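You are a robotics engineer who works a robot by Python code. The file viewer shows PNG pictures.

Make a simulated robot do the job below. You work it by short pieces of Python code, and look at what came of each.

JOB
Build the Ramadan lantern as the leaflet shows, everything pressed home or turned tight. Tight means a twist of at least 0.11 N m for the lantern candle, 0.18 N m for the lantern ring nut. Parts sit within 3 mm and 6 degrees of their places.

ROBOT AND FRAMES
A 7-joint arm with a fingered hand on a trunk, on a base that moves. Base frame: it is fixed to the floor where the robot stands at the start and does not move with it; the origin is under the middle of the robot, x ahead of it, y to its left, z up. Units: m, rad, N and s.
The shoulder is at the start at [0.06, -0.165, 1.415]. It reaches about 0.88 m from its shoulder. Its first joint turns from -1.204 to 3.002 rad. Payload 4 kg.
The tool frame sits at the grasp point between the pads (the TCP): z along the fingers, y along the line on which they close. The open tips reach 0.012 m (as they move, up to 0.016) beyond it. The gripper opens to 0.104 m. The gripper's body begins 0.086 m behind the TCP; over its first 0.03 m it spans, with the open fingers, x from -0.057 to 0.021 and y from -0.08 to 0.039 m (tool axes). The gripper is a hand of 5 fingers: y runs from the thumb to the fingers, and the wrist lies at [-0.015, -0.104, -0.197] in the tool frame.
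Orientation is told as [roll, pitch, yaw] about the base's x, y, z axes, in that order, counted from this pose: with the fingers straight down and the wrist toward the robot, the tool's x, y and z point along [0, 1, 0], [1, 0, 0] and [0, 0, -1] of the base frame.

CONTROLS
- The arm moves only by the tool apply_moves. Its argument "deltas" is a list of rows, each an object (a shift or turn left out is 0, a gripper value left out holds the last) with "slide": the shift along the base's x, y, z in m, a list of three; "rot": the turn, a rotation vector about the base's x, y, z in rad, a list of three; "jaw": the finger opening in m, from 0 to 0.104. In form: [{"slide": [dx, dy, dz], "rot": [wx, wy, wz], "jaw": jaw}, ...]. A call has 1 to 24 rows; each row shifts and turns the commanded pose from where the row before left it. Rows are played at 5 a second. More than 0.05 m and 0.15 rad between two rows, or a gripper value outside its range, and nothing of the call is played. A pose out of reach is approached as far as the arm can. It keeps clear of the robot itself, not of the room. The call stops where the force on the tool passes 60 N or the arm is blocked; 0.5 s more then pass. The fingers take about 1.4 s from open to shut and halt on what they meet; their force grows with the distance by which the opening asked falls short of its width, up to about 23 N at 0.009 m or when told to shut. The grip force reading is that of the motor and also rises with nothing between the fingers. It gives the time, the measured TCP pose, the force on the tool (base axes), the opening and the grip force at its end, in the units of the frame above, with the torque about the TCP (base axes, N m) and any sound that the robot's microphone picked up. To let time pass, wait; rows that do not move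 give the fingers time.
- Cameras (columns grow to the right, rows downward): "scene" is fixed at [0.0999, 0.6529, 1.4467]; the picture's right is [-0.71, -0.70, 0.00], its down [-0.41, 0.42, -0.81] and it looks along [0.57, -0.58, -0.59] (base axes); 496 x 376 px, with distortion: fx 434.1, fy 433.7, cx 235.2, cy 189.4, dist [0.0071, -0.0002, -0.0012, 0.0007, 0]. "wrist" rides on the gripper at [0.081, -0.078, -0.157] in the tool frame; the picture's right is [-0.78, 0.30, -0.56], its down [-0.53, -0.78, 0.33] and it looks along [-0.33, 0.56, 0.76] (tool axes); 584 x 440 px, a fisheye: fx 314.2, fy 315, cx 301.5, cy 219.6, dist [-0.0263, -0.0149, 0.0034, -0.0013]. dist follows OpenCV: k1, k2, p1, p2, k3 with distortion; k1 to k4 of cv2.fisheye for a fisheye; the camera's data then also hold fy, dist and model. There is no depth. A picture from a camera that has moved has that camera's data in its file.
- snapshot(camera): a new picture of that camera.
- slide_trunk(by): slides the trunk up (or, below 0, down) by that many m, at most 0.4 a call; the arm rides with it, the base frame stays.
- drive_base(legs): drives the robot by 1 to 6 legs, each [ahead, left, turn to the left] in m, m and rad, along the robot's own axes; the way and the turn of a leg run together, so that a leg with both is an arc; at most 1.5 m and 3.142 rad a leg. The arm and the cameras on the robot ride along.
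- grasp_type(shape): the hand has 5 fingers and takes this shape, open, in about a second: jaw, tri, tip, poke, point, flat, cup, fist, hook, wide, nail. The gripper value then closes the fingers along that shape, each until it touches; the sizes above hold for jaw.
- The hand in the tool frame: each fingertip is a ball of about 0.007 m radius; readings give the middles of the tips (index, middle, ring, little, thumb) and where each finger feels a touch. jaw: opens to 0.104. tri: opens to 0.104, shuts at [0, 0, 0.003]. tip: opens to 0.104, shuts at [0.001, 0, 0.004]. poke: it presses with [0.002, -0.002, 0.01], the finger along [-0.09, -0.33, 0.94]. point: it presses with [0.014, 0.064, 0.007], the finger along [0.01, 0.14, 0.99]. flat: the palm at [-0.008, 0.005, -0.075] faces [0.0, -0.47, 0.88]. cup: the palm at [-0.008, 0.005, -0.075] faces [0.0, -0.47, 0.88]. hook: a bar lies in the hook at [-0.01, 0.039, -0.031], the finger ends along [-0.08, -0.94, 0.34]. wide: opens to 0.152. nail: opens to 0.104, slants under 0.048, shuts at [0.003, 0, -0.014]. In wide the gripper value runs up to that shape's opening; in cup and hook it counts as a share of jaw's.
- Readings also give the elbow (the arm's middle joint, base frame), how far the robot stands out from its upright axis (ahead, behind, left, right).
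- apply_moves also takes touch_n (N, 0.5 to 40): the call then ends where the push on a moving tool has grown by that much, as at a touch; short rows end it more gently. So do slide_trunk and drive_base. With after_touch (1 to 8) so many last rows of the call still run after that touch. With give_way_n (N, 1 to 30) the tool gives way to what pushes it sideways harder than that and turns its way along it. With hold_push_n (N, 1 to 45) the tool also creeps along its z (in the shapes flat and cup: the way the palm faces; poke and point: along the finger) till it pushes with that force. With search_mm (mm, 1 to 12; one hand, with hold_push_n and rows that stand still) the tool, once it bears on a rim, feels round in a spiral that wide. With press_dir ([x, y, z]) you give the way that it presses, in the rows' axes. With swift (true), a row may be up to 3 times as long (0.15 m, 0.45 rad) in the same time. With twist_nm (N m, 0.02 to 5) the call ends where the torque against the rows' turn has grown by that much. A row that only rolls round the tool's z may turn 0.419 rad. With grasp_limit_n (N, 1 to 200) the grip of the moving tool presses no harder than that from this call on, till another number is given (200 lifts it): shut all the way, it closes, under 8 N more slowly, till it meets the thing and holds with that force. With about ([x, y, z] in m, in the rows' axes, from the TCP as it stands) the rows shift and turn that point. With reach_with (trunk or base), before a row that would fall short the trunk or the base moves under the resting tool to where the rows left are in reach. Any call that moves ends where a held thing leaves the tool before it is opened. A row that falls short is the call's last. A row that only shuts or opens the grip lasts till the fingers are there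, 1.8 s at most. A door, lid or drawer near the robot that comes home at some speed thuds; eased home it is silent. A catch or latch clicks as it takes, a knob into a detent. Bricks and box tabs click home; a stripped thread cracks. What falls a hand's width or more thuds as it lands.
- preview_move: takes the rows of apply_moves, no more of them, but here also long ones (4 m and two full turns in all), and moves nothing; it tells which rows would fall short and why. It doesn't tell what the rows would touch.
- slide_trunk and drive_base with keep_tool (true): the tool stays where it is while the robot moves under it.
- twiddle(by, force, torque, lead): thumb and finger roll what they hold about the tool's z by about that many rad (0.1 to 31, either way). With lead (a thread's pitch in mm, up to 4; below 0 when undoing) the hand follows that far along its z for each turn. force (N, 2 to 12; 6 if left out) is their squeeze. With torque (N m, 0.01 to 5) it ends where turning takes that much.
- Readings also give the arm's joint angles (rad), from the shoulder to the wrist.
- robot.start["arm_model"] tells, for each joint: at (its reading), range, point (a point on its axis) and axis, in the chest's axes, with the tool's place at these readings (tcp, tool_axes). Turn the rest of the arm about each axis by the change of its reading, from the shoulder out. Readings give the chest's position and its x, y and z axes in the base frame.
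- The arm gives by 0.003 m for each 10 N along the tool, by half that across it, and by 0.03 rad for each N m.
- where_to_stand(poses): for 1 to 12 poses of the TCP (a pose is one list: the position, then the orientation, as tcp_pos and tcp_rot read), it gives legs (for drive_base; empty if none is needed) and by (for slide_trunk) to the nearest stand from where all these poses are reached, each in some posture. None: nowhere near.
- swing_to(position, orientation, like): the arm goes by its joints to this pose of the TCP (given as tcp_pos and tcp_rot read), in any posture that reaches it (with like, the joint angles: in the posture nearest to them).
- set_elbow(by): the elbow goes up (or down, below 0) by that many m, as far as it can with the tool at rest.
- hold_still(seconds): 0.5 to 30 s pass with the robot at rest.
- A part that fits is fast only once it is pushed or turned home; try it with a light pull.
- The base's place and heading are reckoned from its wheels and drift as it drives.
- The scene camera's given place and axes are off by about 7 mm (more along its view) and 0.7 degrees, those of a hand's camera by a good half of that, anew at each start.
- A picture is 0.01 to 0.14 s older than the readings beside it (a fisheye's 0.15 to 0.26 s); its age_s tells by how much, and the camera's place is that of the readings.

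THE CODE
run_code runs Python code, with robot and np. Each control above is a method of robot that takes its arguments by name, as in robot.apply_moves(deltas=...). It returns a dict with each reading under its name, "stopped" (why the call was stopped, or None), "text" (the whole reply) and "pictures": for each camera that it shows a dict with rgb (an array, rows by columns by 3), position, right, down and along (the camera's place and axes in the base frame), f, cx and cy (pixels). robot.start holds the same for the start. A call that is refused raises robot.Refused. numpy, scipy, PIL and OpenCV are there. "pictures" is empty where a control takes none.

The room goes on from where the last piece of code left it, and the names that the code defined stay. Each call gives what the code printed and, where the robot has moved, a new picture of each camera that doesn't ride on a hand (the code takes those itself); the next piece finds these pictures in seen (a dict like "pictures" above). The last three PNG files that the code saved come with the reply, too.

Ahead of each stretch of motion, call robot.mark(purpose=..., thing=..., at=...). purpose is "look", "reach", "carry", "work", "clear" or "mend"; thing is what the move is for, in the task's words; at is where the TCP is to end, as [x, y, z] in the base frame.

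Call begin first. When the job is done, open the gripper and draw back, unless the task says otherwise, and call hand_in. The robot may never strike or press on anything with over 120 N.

Request:
begin()

```text
The code runs in /workdir/runs/start0.
time: 0.0
tcp_pos: [0.1967, 0.2434, 0.9428]
tcp_rot: [0.0, 0.0, 0.0]
contact_force: [-0.1, 0.4, 0.2]
torque: [-0.01, -0.01, 0.01]
finger_gap: 0.1033
finger_force: 0.0
shape: jaw
fingertips: [[0.0063, 0.0586, 0.0033], [-0.0115, 0.0595, 0.0036], [-0.028, 0.0595, 0.0001], [-0.0436, 0.0566, -0.0187], [-0.0005, -0.0592, 0.0031]]
joint angles: [-0.113, -0.19, -1.386, 1.632, 2.363, 1.623, -1.878]
elbow: [0.0258, -0.0819, 1.0891]
trunk travel left (down, up): [-0.91, 0.0]
robot x, y, heading: [-0.0042, 0.0008, 0.002]
stands out: [0.272, 0.24, 0.275, 0.24]
chest position: [0.0009, 0.0014, 1.4149]
chest axes: [[1.0, 0.0, -0.0002], [0.0, 1.0, -0.0001], [0.0002, 0.0001, 1.0]]
at 0 s; pictures: scene
```

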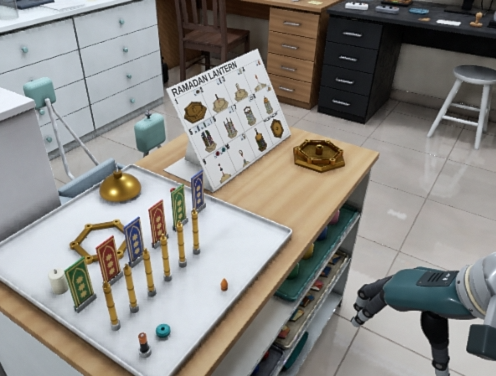

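```python
import numpy as np, cv2, json
from PIL import Image
print(robot.start.keys())
for k,v in robot.start.items():
    if k not in('pictures',): print(k, v)
p=robot.start['pictures']['scene']
print({k:v for k,v in p.items() if k!='rgb'})
im=Image.fromarray(p['rgb']); im.resize((496*3,376*3),Image.LANCZOS).save('s0.png')
im.crop((150,40,310,200)).resize((1280,1280),Image.LANCZOS).save('leaf.png')
w=robot.snapshot(camera='wrist')
print(w.keys())
pw=w['pictures']['wrist']
print({k:v for k,v in pw.items() if k!='rgb'})
Image.fromarray(pw['rgb']).save('w0.png')
```

```text
dict_keys(['stopped', 'text', 'time', 'tcp_pos', 'tcp_rot', 'contact_force', 'torque', 'finger_gap', 'finger_force', 'shape', 'fingertips', 'joint angles', 'elbow', 'trunk travel left (down, up)', 'robot x, y, heading', 'stands out', 'chest position', 'chest axes', 'pictures', 'arm_model'])
stopped None
text time: 0.0
tcp_pos: [0.1967, 0.2434, 0.9428]
tcp_rot: [0.0, 0.0, 0.0]
contact_force: [-0.1, 0.4, 0.2]
torque: [-0.01, -0.01, 0.01]
finger_gap: 0.1033
finger_force: 0.0
shape: jaw
fingertips: [[0.0063, 0.0586, 0.0033], [-0.0115, 0.0595, 0.0036], [-0.028, 0.0595, 0.0001], [-0.0436, 0.0566, -0.0187], [-0.0005, -0.0592, 0.0031]]
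joint angles: [-0.113, -0.19, -1.386, 1.632, 2.363, 1.623, -1.878]
elbow: [0.0258, -0.0819, 1.0891]
trunk travel left (down, up): [-0.91, 0.0]
robot x, y, heading: [-0.0042, 0.0008, 0.002]
stands out: [0.272, 0.24, 0.275, 0.24]
chest position: [0.0009, 0.0014, 1.4149]
chest axes: [[1.0, 0.0, -0.0002], [0.0, 1.0, -0.0001], [0.0002, 0.0001, 1.0]]
time 0.0
tcp_pos [0.1967, 0.2434, 0.9428]
tcp_rot [0.0, 0.0, 0.0]
contact_force [-0.1, 0.4, 0.2]
torque [-0.01, -0.01, 0.01]
finger_gap 0.1033
finger_force 0.0
shape jaw
fingertips [[0.0063, 0.0586, 0.0033], [-0.0115, 0.0595, 0.0036], [-0.028, 0.0595, 0.0001], [-0.0436, 0.0566, -0.0187], [-0.0005, -0.0592, 0.0031]]
joint angles [-0.113, -0.19, -1.386, 1.632, 2.363, 1.623, -1.878]
elbow [0.0258, -0.0819, 1.0891]
trunk travel left (down, up) [-0.91, 0.0]
robot x, y, heading [-0.0042, 0.0008, 0.002]
stands out [0.272, 0.24, 0.275, 0.24]
chest position [0.0009, 0.0014, 1.4149]
chest axes [[1.0, 0.0, -0.0002], [0.0, 1.0, -0.0001], [0.0002, 0.0001, 1.0]]
arm_model {'at': [-0.1131, -0.19076, -1.38614, 1.63136, 2.36248, 1.62281, -1.87797], 'range': [[-1.15192, 2.96706], [-0.40143, 2.56563], [-2.56563, 2.56563], [0.03491, 2.51327], [-2.86234, 2.86234], [-2.00713, 2.00713], [-3.00197, 3.00197]], 'point': [[0.0597, -0.0951, -0.0001], [0.0597, -0.1651, -0.0001], [0.0485, -0.1457, -0.0996], [0.0262, -0.0813, -0.3285], [0.0457, 0.0212, -0.3249], [0.0914, 0.2283, -0.2763], [0.1245, 0.2283, -0.3202]], 'axis': [[0.0, -1.0, -0.0001], [-0.9936, 0.0, 0.1127], [-0.1107, 0.1897, -0.9756], [0.9728, -0.1803, -0.1454], [0.2098, 0.9519, 0.2233], [-0.7612, 0.3024, -0.5738], [0.6019, 0.0, -0.7985]], 'slides': [False, False, False, False, False, False, False], 'tcp': [0.1958, 0.2433, -0.4736], 'tool_axes': [[0.0001, 1.0, 0.0], [1.0, -0.0001, 0.0002], [0.0002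, 0.0, -1.0]]}
{'position': array([0.0999, 0.6529, 1.4467]), 'right': array([-0.7139, -0.7002,  0.    ]), 'down': array([-0.41  ,  0.418 , -0.8107]), 'along': array([ 0.5676, -0.5788, -0.5855]), 'f': 434.1, 'cx': 235.2, 'cy': 189.4, 'fy': 433.7, 'dist': array([ 0.0071, -0.0002, -0.0012,  0.0007,  0.    ]), 'model': 'radial', 'age_s': 0.1}
dict_keys(['stopped', 'text', 'taken', 'pictures'])
{'position': array([0.1188, 0.3246, 1.0984]), 'right': array([ 0.2971, -0.7758,  0.5567]), 'down': array([-0.7768, -0.5354, -0.3314]), 'along': array([ 0.5552, -0.334 , -0.7617]), 'f': 314.2, 'cx': 301.5, 'cy': 219.6, 'fy': 315.0, 'dist': array([-0.0263, -0.0149,  0.0034, -0.0013]), 'model': 'fisheye', 'age_s': 0.198}
at 0 s; pictures: s0.png, leaf.png, w0.png
```

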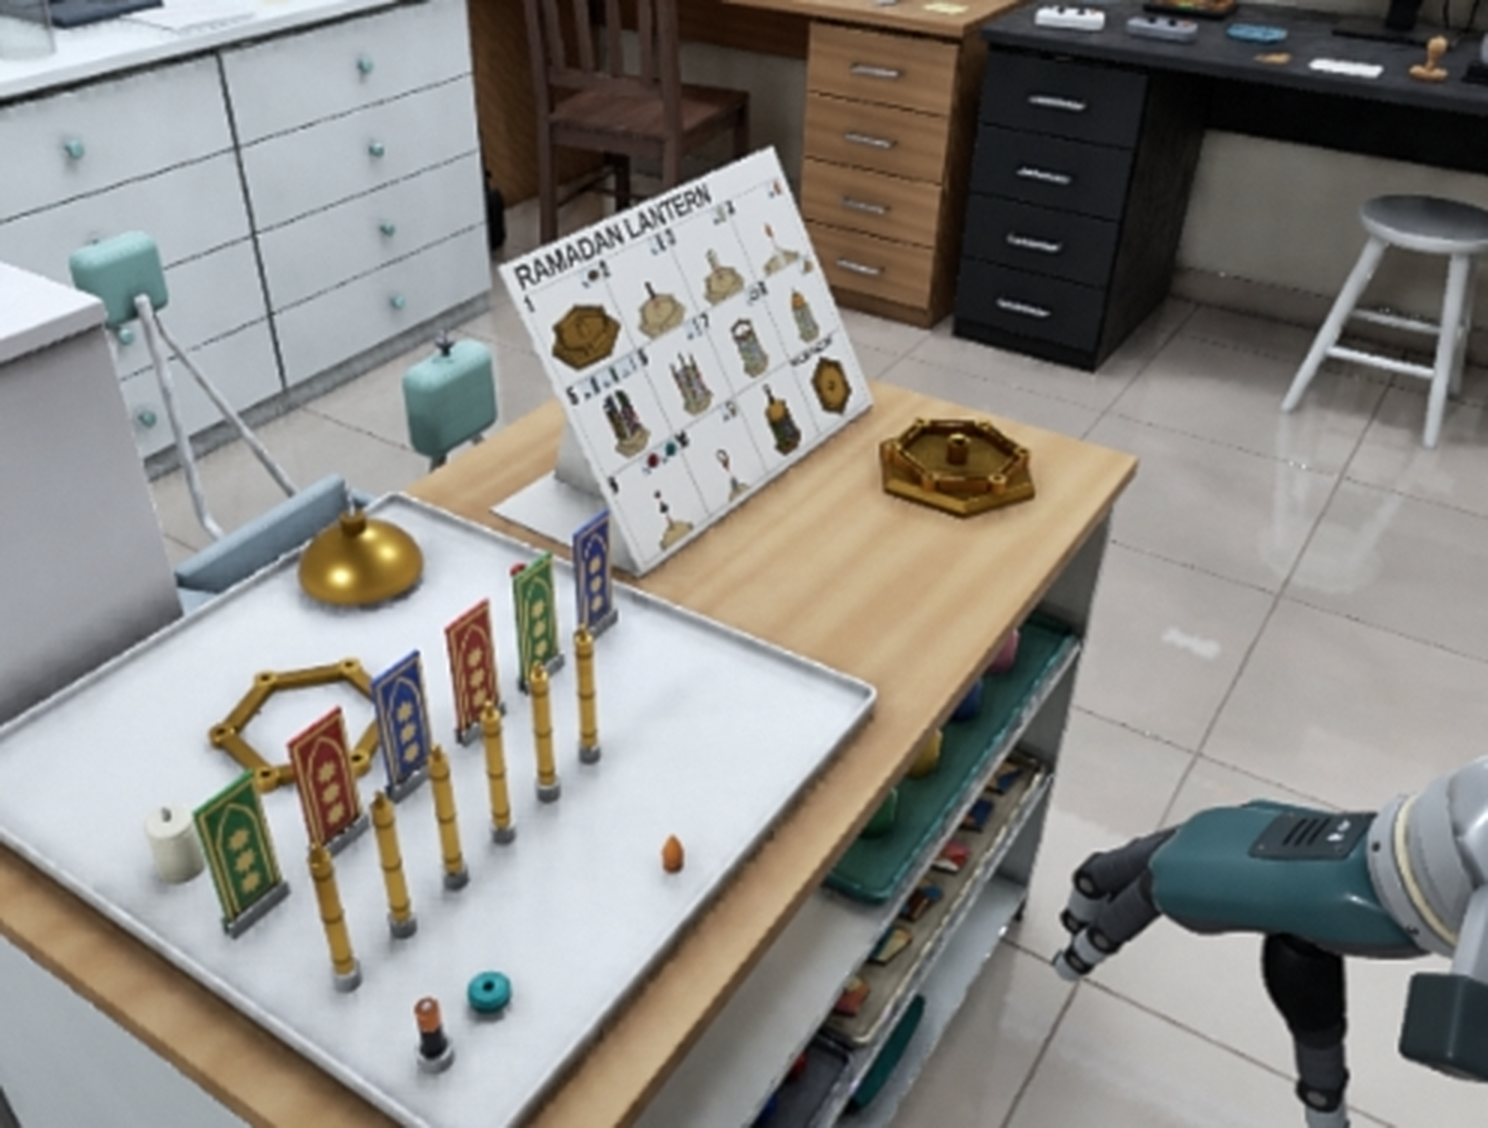

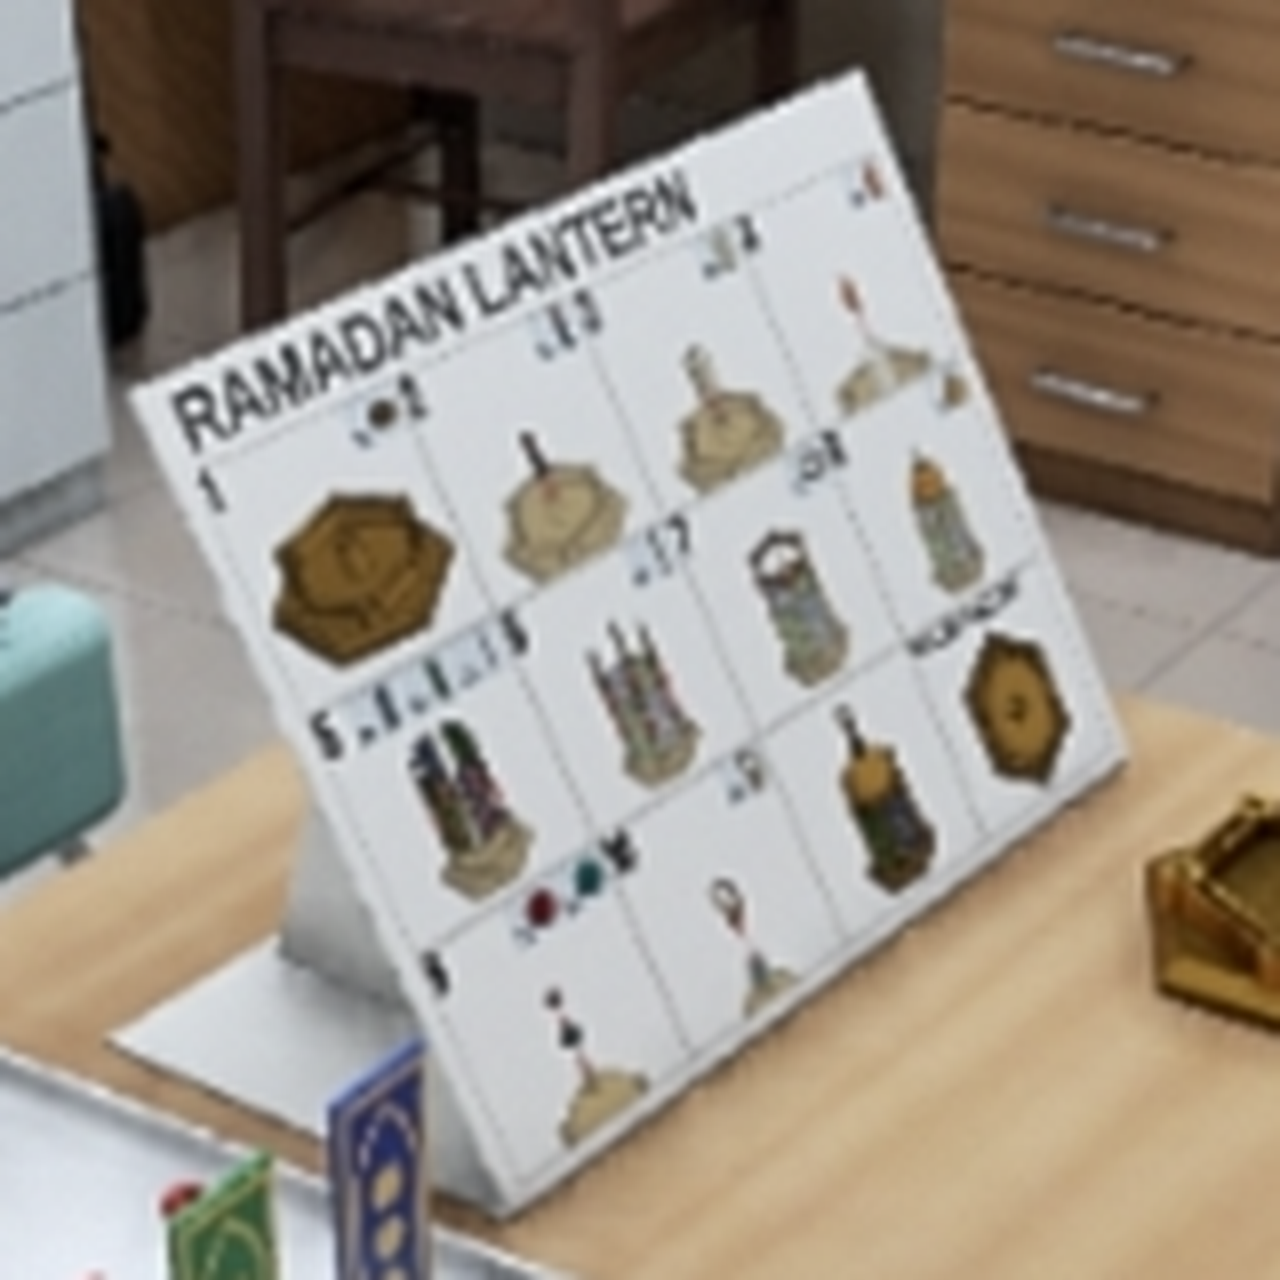

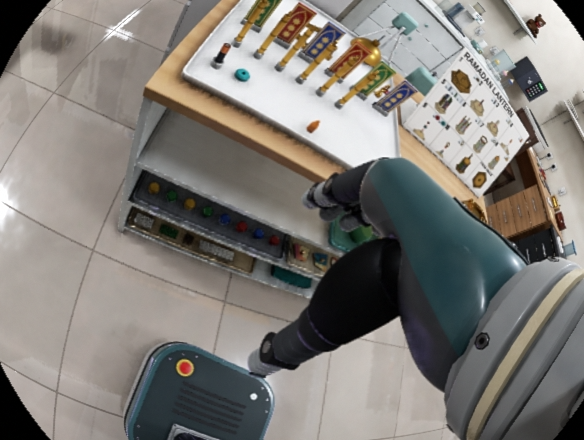

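```python
from scipy.spatial.transform import Rotation as Rot
from scipy.optimize import least_squares
from PIL import ImageDraw
np.set_printoptions(precision=4,suppress=True,linewidth=150)
def camR(p): 
    R=np.array([p['right'],p['down'],p['along']]).T
    u,s,vt=np.linalg.svd(R); return u@vt
def Kof(p): return np.array([[p['f'],0,p['cx']],[0,p['fy'],p['cy']],[0,0,1.]])
def ray(p,uv):
    uv=np.array(uv,float).reshape(-1,1,2)
    if p['model']=='fisheye':
        m=(uv.reshape(-1,2)-[p['cx'],p['cy']])/[p['f'],p['fy']]
        td=np.linalg.norm(m,axis=1); k=p['dist']; th=td.copy()
        for i in range(20):
            f=th*(1+k[0]*th**2+k[1]*th**4+k[2]*th**6+k[3]*th**8)-td
            df=1+3*k[0]*th**2+5*k[1]*th**4+7*k[2]*th**6+9*k[3]*th**8
            th-=f/df
        d=np.c_[m/np.maximum(td,1e-9)[:,None]*np.sin(th)[:,None],np.cos(th)]
    else:
        n=cv2.undistortPoints(uv,Kof(p),np.array(p['dist'])).reshape(-1,2)
        d=np.c_[n,np.ones(len(n))]
    d=d@camR(p).T
    d/=np.linalg.norm(d,axis=1)[:,None]
    return d[0] if len(d)==1 else d
def proj(p,X):
    X=np.array(X,float); one=X.ndim==1; X=X.reshape(-1,3)
    c=(X-p['position'])@camR(p); k=p['dist']
    if p['model']=='fisheye':
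        r=np.hypot(c[:,0],c[:,1]); th=np.arctan2(r,c[:,2])
        td=th*(1+k[0]*th**2+k[1]*th**4+k[2]*th**6+k[3]*th**8)
        m=c[:,:2]*(td/np.maximum(r,1e-12))[:,None]
    else:
        x=c[:,0]/c[:,2]; y=c[:,1]/c[:,2]; r2=x*x+y*y
        g=1+k[0]*r2+k[1]*r2**2+k[4]*r2**3
        m=np.c_[x*g+2*k[2]*x*y+k[3]*(r2+2*x*x), y*g+k[2]*(r2+2*y*y)+2*k[3]*x*y]
    uv=m*[p['f'],p['fy']]+[p['cx'],p['cy']]
    return uv[0] if one else uv
def onz(p,uv,z):
    d=ray(p,uv); o=np.array(p['position'])
    if d.ndim==1: return o+d*(z-o[2])/d[2]
    return o+d*((z-o[2])/d[:,2])[:,None]
def tri(obs):
    A=np.zeros((3,3)); b=np.zeros(3)
    for p,uv in obs:
        d=ray(p,uv); M=np.eye(3)-np.outer(d,d); A+=M; b+=M@p['position']
    X=np.linalg.solve(A,b)
    return X,[np.round(proj(p,X)-uv,1).tolist() for p,uv in obs]
def zoom(p,box,s,name,grid=10,pts=None):
    x0,y0,x1,y1=box
    im=Image.fromarray(p['rgb']).crop(box).resize((int((x1-x0)*s),int((y1-y0)*s)),Image.BICUBIC)
    d=ImageDraw.Draw(im)
    if grid:
        for x in range(-(-x0//grid)*grid,x1,grid):
            X=(x-x0+.5)*s; d.line([X,0,X,8],fill=(255,0,0)); d.text((X+2,8),str(x),fill=(255,0,0))
        for y in range(-(-y0//grid)*grid,y1,grid):
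            Y=(y-y0+.5)*s; d.line([0,Y,8,Y],fill=(255,0,0)); d.text((10,Y-5),str(y),fill=(255,0,0))
    if pts is not None:
        for u,v in np.array(pts).reshape(-1,2):
            X=(u-x0+.5)*s; Y=(v-y0+.5)*s; d.ellipse([X-2,Y-2,X+2,Y+2],fill=(255,0,255))
    im.save(name); return im
S0=robot.start['pictures']['scene']; W0=pw
zoom(S0,(0,150,250,376),6,'a.png')
zoom(W0,(170,0,430,170),6,'b.png')
zoom(W0,(390,40,540,210),8,'c.png')
```

```text
at 0 s; pictures: a.png, b.png, c.png
```

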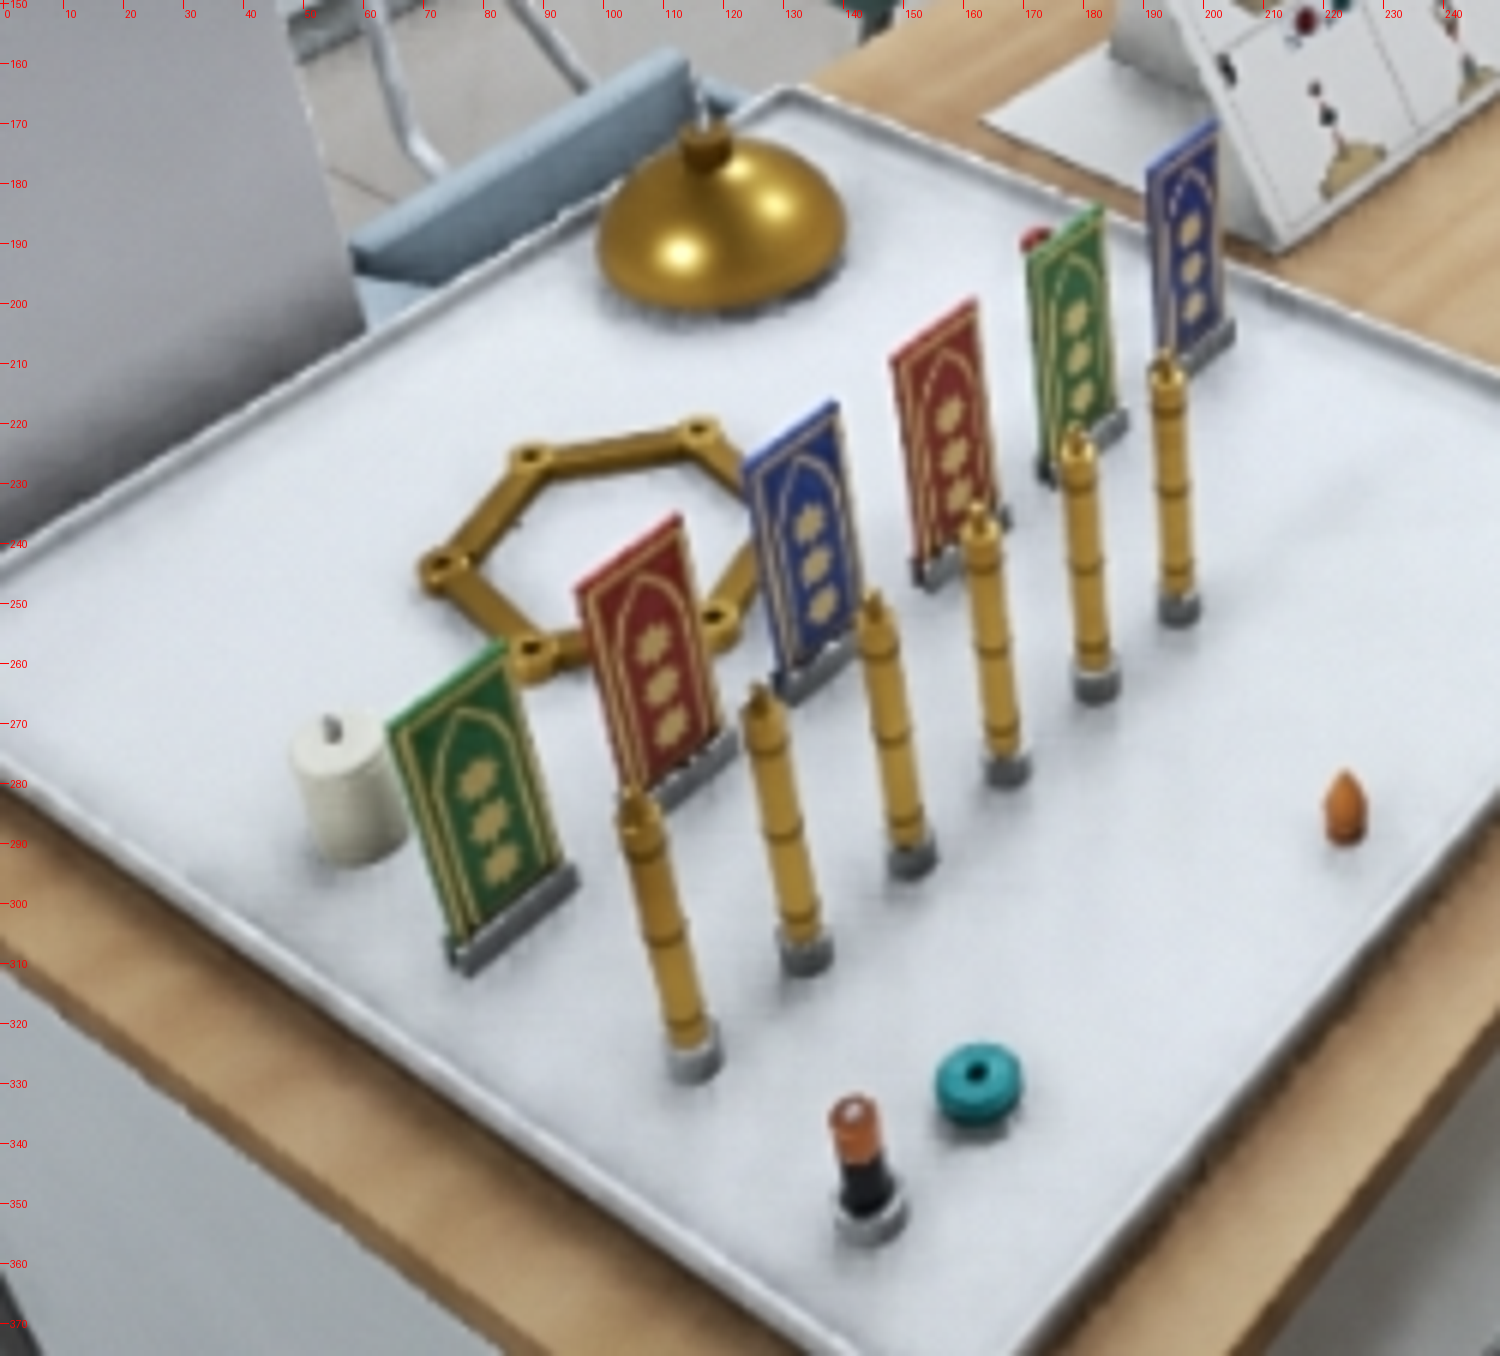

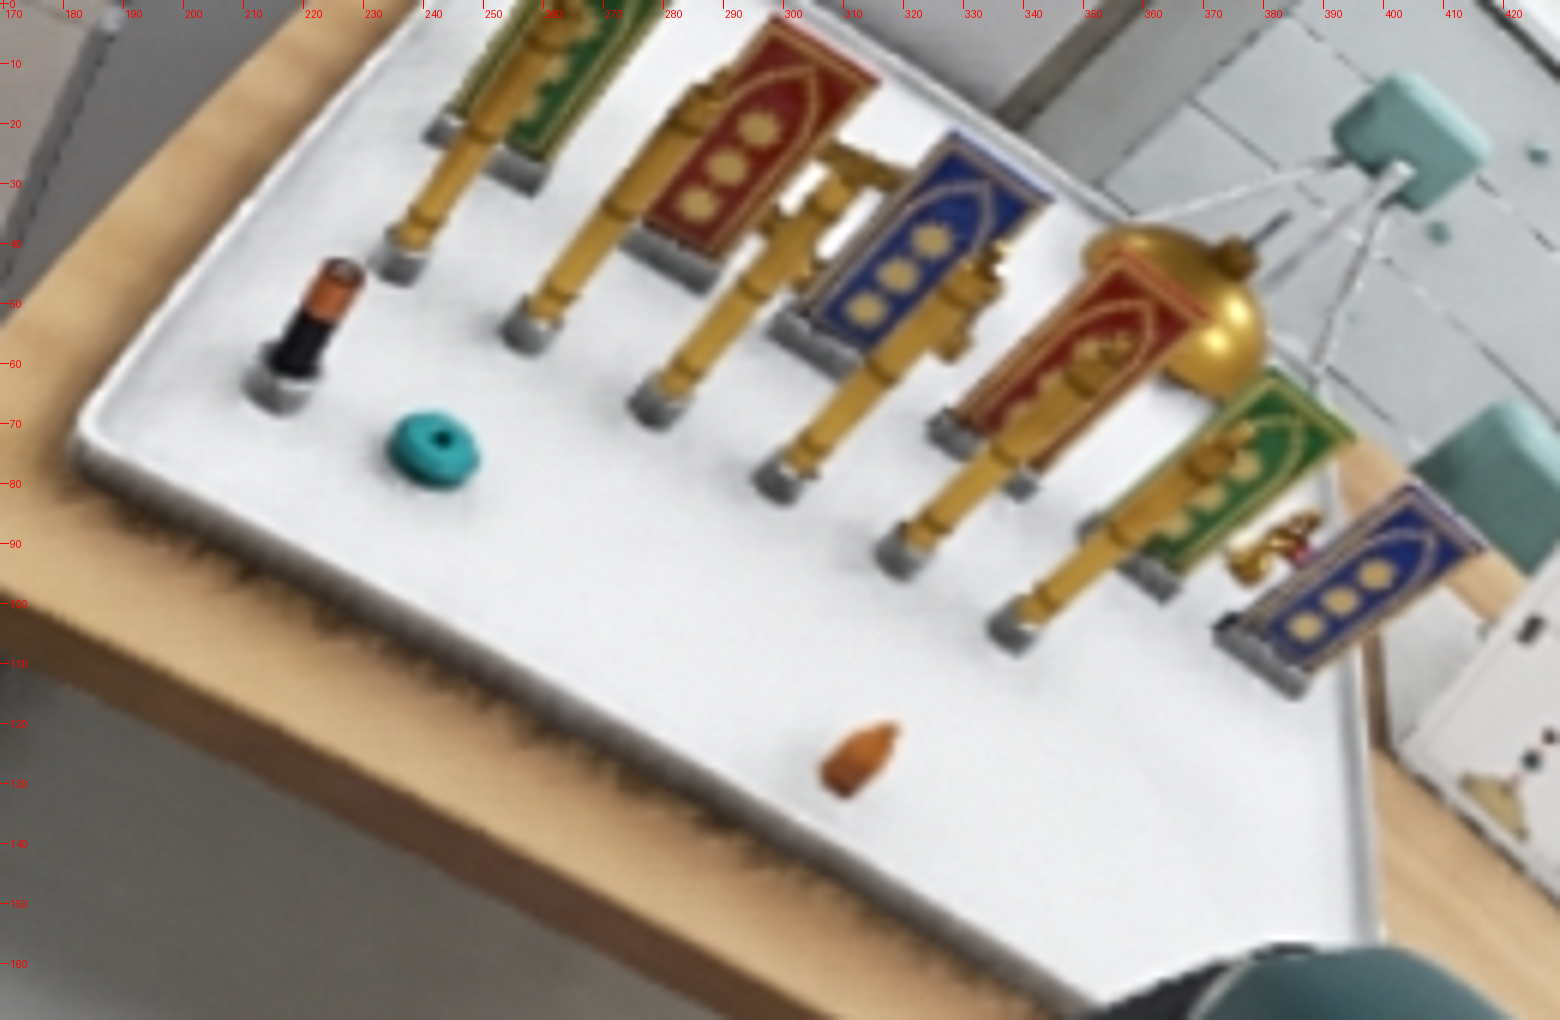

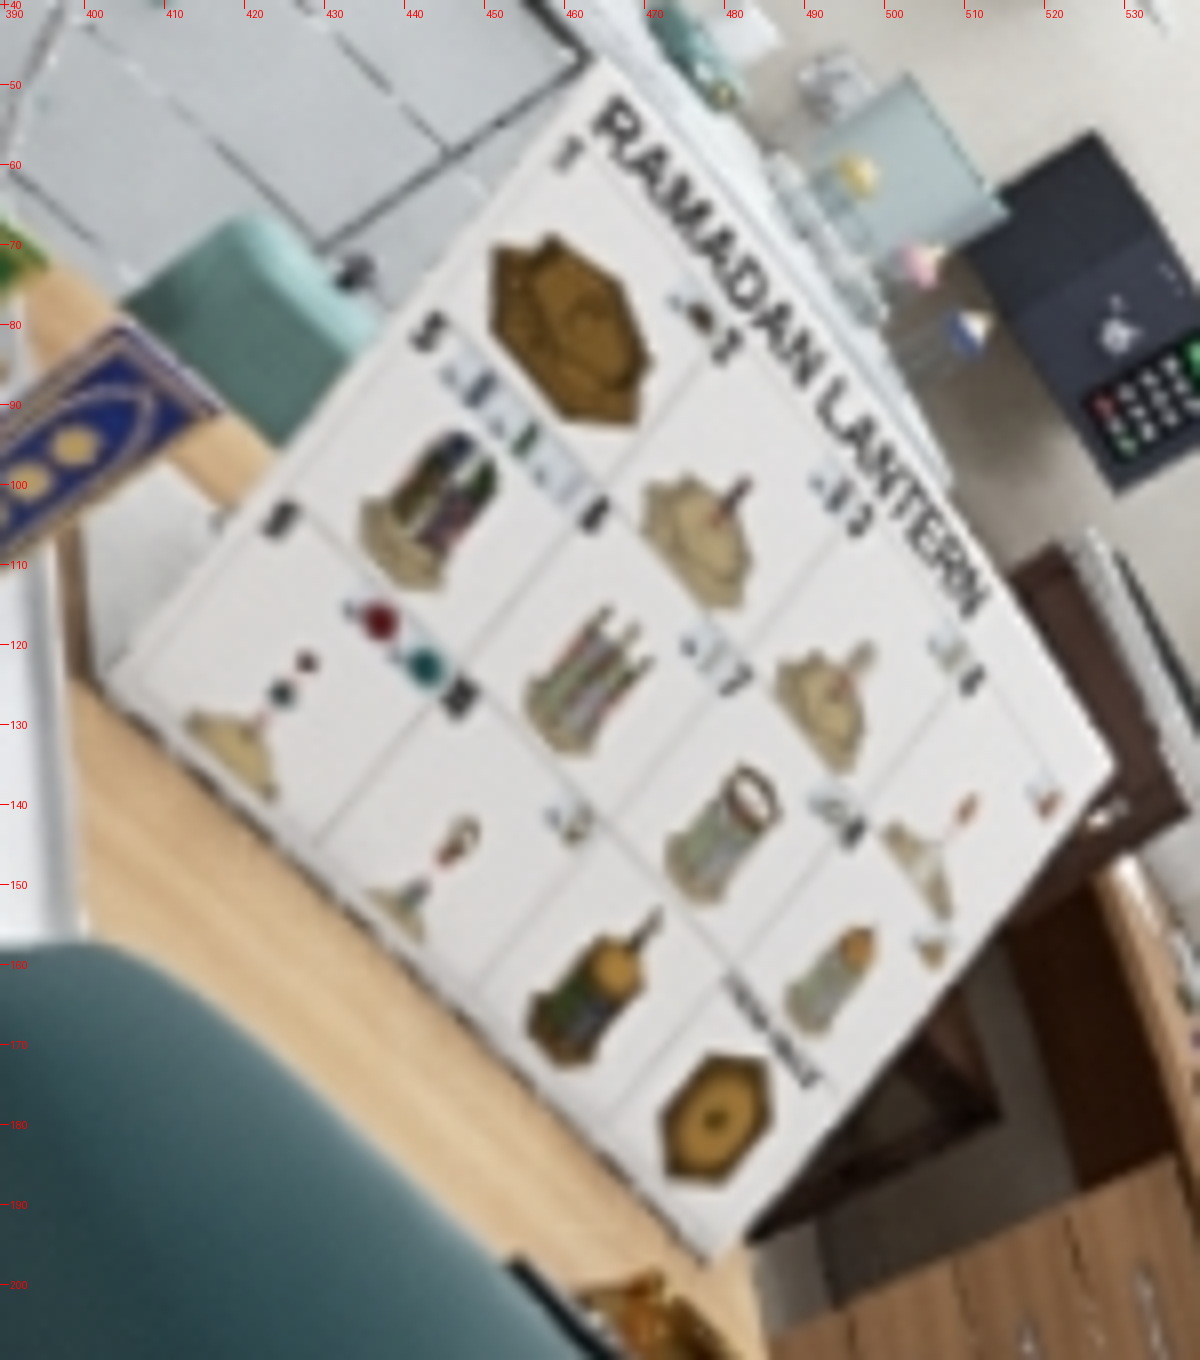

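```python
def A(x,y): return (x/6-.5,150+y/6-.5)
def B(x,y): return (170+x/6-.5,y/6-.5)
def C(x,y): return (390+x/8-.5,40+y/8-.5)
def L(x,y): return (150+x/8-.5,40+y/8-.5)
pairs={'batt top':(A(853,1109),B(343,270)),'bead hole':(A(976,1073),B(443,438)),'flame tip':(A(1346,769),B(898,723)),
'post1 foot':(A(694,1060),B(399,265)),'post2 foot':(A(806,953),B(530,332)),'post3':(A(912,858),B(657,408)),'post4':(A(1007,768),B(781,483)),'post5':(A(1097,684),B(903,557)),'post6':(A(1178,608),B(1016,631)),
'pane2 TL':(A(574,591),B(775,15)),'pane2 TR':(A(681,512),B(882,80)),'pane3 TL':(A(742,465),B(953,130)),'pane3 TR':(A(838,400),B(1055,198)),
'pane6 TL':(A(1146,169),B(1412,483)),'pane6 TR':(A(1218,119),B(1485,548)),'dome knob':(A(706,140),B(1238,257)),
'leaf TL':(L(130,390),C(597,58)),'leaf TR':(L(862,68),C(1117,765)),'leaf BR':(L(1128,760),C(708,1262)),'leaf BL':(L(505,1218),C(103,682)),
}
for k,(a,b) in pairs.items():
    X,e=tri([(S0,a),(W0,b)]); print(k,X,e)
zoom(S0,(280,125,360,185),14,'a.png',grid=5)
```

```text
batt top [0.5559 0.4275 0.7815] [[0.1, -1.3], [-1.2, 0.4]]
bead hole [0.5671 0.3773 0.7418] [[0.2, -1.9], [-1.9, 0.5]]
flame tip [0.5581 0.2186 0.7664] [[0.4, -1.5], [-1.8, 0.2]]
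post1 foot [0.646  0.4337 0.7294] [[0.3, -2.2], [-2.0, 0.6]]
post2 foot [0.6536 0.3837 0.7323] [[0.3, -2.0], [-2.0, 0.5]]
post3 [0.6611 0.3333 0.7327] [[0.4, -1.9], [-2.0, 0.4]]
post4 [0.6702 0.2834 0.7331] [[0.4, -1.8], [-1.9, 0.3]]
post5 [0.6777 0.2337 0.7353] [[0.6, -1.8], [-2.0, 0.2]]
post6 [0.6866 0.1845 0.7356] [[0.7, -1.9], [-2.2, 0.1]]
pane2 TL [0.7477 0.3929 0.8428] [[0.4, -1.3], [-1.3, 0.2]]
pane2 TR [0.7514 0.3487 0.8462] [[0.3, -0.8], [-0.8, 0.1]]
pane3 TL [0.7601 0.3184 0.844 ] [[0.3, -0.9], [-0.9, 0.1]]
pane3 TR [0.762  0.2754 0.8476] [[0.4, -0.9], [-1.0, 0.0]]
pane6 TL [0.7956 0.0988 0.847 ] [[0.5, -0.8], [-0.9, -0.1]]
pane6 TR [0.7981 0.0575 0.8499] [[0.2, -0.4], [-0.4, -0.1]]
dome knob [1.0258 0.1701 0.7875] [[0.3, -0.6], [-0.6, -0.0]]
leaf TL [0.9879 0.0087 0.9933] [[-0.1, 0.1], [0.1, 0.0]]
leaf TR [ 1.0249 -0.3931  0.9998] [[0.5, -0.4], [-0.5, -0.3]]
leaf BR [ 0.8707 -0.4031  0.7434] [[0.9, -0.8], [-1.0, -0.6]]
leaf BL [ 0.8327 -0.0078  0.7327] [[1.0, -1.6], [-1.9, -0.3]]
at 0 s; pictures: a.png
```

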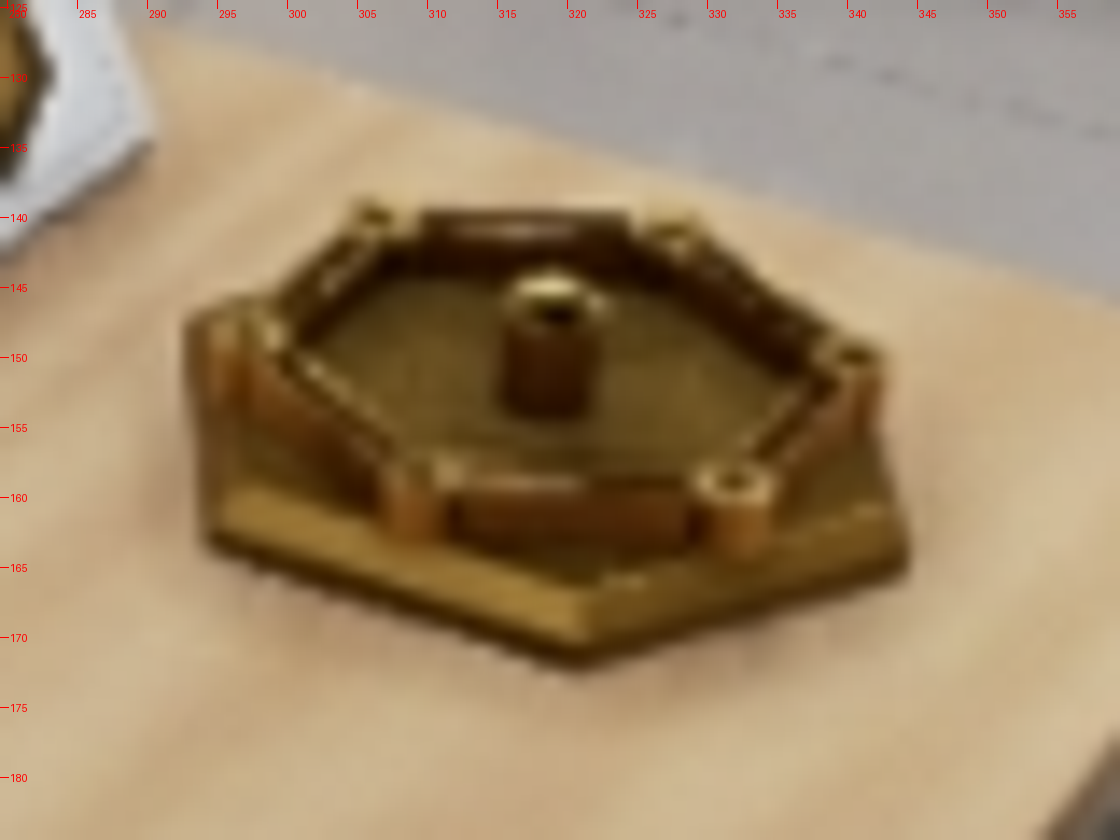

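```python
def D(x,y): return (280+x/14-.5,125+y/14-.5)
def S3(x,y): return (x/3-.5,y/3-.5)
for k,uv,z in [('base ctr top',D(553,305),0.768),('s0',D(372,217),.758),('s1',D(675,232),.758),('s2',D(855,355),.758),('s3',D(735,483),.758),('s4',D(415,478),.758),('s5',D(243,330),.758),
 ('plate',D(583,668),.73),('plate',D(908,572),.73),('plate',D(203,542),.73),
 ('table corner',S3(1138,458),.73),('table edge',S3(600,1127),.725),('table far',S3(878,382),.73),('tray corner',S3(875,692),.735),('tray far corner',S3(395,492),.735),
 ('candle top',A(335,740),.775),('ring',A(440,566),.74),('ring',A(531,457),.74),('ring',A(700,430),.74),('ring',A(715,617),.74),('ring',A(531,649),.74),('red',A(1036,240),.745)]:
    print(k,onz(S0,uv,z))
def B0(x,y): return (x,y)
print('table near-left',onz(W0,(143,91),.72))
am=robot.start['arm_model']
def FK(q,chest=np.zeros(3),Rc=np.eye(3),allj=False):
    R=np.eye(3); t=np.zeros(3); pts=[]
    for i in range(7):
        a=np.array(am['axis'][i]); a=a/np.linalg.norm(a); p=np.array(am['point'][i])
        pts.append(chest+Rc@(R@p+t))
        Ri=Rot.from_rotvec(a*(q[i]-am['at'][i])).as_matrix(); ti=p-Ri@p
        t=R@ti+t; R=R@Ri
    P=chest+Rc@(R@np.array(am['tcp'])+t); Rt=Rc@R@np.array(am['tool_axes']).T
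    return (P,Rt,np.array(pts)) if allj else (P,Rt)
print(FK([0]*7,allj=True))
poses={'batt':[0.556,0.4275,0.775,0,0,0],'base':[0.66,-0.36,0.78,0,0,0],'basehi':[0.66,-0.36,1.0,0,0,0],'candle':[0.84,0.45,0.77,0,0,0],'dome':[1.026,0.17,0.79,0,0,0],'ring':[0.9,0.3,0.74,0,0,0],'pane1':[0.74,0.44,0.84,0,0,0]}
for ks in [['batt','base'],['batt','base','pane1','basehi'],['candle','base'],['dome','base'],['dome'],['ring','base']]:
    r=robot.where_to_stand(poses=[poses[k] for k in ks]); print(ks,r['text'])
```

```text
base ctr top [ 0.7324 -0.3622  0.768 ]
s0 [ 0.795 -0.381  0.758]
s1 [ 0.7413 -0.4238  0.758 ]
s2 [ 0.6811 -0.4057  0.758 ]
s3 [ 0.6694 -0.3422  0.758 ]
s4 [ 0.7196 -0.296   0.758 ]
s5 [ 0.7846 -0.3198  0.758 ]
plate [ 0.6731 -0.2974  0.73  ]
plate [ 0.6447 -0.3781  0.73  ]
plate [ 0.762  -0.2804  0.73  ]
table corner [ 0.6094 -0.5217  0.73  ]
table edge [0.4486 0.3883 0.725 ]
table far [ 0.9151 -0.4647  0.73  ]
tray corner [ 0.57   -0.0244  0.735 ]
tray far corner [1.111  0.0754 0.735 ]
candle top [0.8104 0.4643 0.775 ]
ring [0.9051 0.3811 0.74  ]
ring [0.9385 0.3216 0.74  ]
ring [0.9035 0.2627 0.74  ]
ring [0.8031 0.3212 0.74  ]
ring [0.8382 0.38   0.74  ]
red [0.904  0.0815 0.745 ]
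table near-left [0.4241 0.4835 0.72  ]
(array([ 0.0244, -0.1499, -0.8805]), array([[ 0.0001,  0.7987, -0.6017],
       [ 1.    , -0.0001,  0.0001],
       [ 0.    , -0.6017, -0.7987]]), array([[ 0.0597, -0.0951, -0.0001],
       [ 0.0597, -0.1651, -0.0001],
       [ 0.0598, -0.165 , -0.1021],
       [ 0.0798, -0.165 , -0.3401],
       [ 0.0598, -0.165 , -0.4426],
       [ 0.0598, -0.1649, -0.6601],
       [ 0.0598, -0.1649, -0.7151]]))
['batt', 'base'] legs: [[0.15, 0.15, 0.0]]
by: -0.3
['batt', 'base', 'pane1', 'basehi'] legs: [[0.225, 0.15, 0.0], [0.0, 0.0, 0.262]]
by: -0.3
['candle', 'base'] legs: [[0.225, 0.15, 0.0], [0.0, 0.0, 0.524]]
by: -0.4
['dome', 'base'] legs: [[0.225, 0.15, 0.0], [0.0, 0.0, 1.047]]
by: -0.4
['dome'] legs: [[0.225, 0.15, 0.0], [0.0, 0.0, 1.047]]
by: -0.4
['ring', 'base'] legs: [[0.225, 0.15, 0.0], [0.0, 0.0, 0.524]]
by: -0.3
at 0 s; pictures: scene
```

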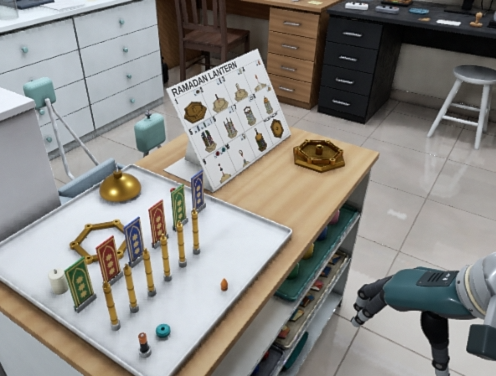

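```python
zoom(W0,(100,80,340,440),4,'a.png',grid=20)
for z in (0.15,0.2,0.25,0.3,0.35):
    print(z,onz(W0,[(135,400),(143,370),(155,350),(172,343),(200,347),(250,367),(268,380),(274,400),(268,435)],z)[:,:2].round(3).tolist())
print('shelf foot', onz(W0,[(121,231),(215,267),(300,295)],0.02))
print(onz(S0,[S3(1020,925)],0.02))
```

```text
0.15 [[-0.041, 0.191], [0.057, 0.203], [0.131, 0.193], [0.175, 0.155], [0.204, 0.072], [0.212, -0.107], [0.193, -0.185], [0.134, -0.232], [0.004, -0.256]]
0.2 [[-0.033, 0.198], [0.061, 0.209], [0.13, 0.2], [0.172, 0.164], [0.199, 0.085], [0.207, -0.084], [0.19, -0.158], [0.133, -0.203], [0.01, -0.226]]
0.25 [[-0.025, 0.205], [0.064, 0.215], [0.129, 0.207], [0.169, 0.173], [0.195, 0.098], [0.202, -0.061], [0.186, -0.131], [0.132, -0.173], [0.016, -0.195]]
0.3 [[-0.016, 0.212], [0.067, 0.222], [0.129, 0.214], [0.166, 0.182], [0.19, 0.112], [0.197, -0.039], [0.182, -0.104], [0.131, -0.144], [0.022, -0.165]]
0.35 [[-0.008, 0.219], [0.07, 0.228], [0.128, 0.221], [0.163, 0.191], [0.186, 0.125], [0.192, -0.016], [0.178, -0.077], [0.13, -0.115], [0.028, -0.134]]
shelf foot [[ 0.4289  0.4692  0.02  ]
 [ 0.506   0.1072  0.02  ]
 [ 0.5829 -0.2635  0.02  ]]
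[ 0.6026 -0.4659  0.02  ]
at 0 s; pictures: a.png
```

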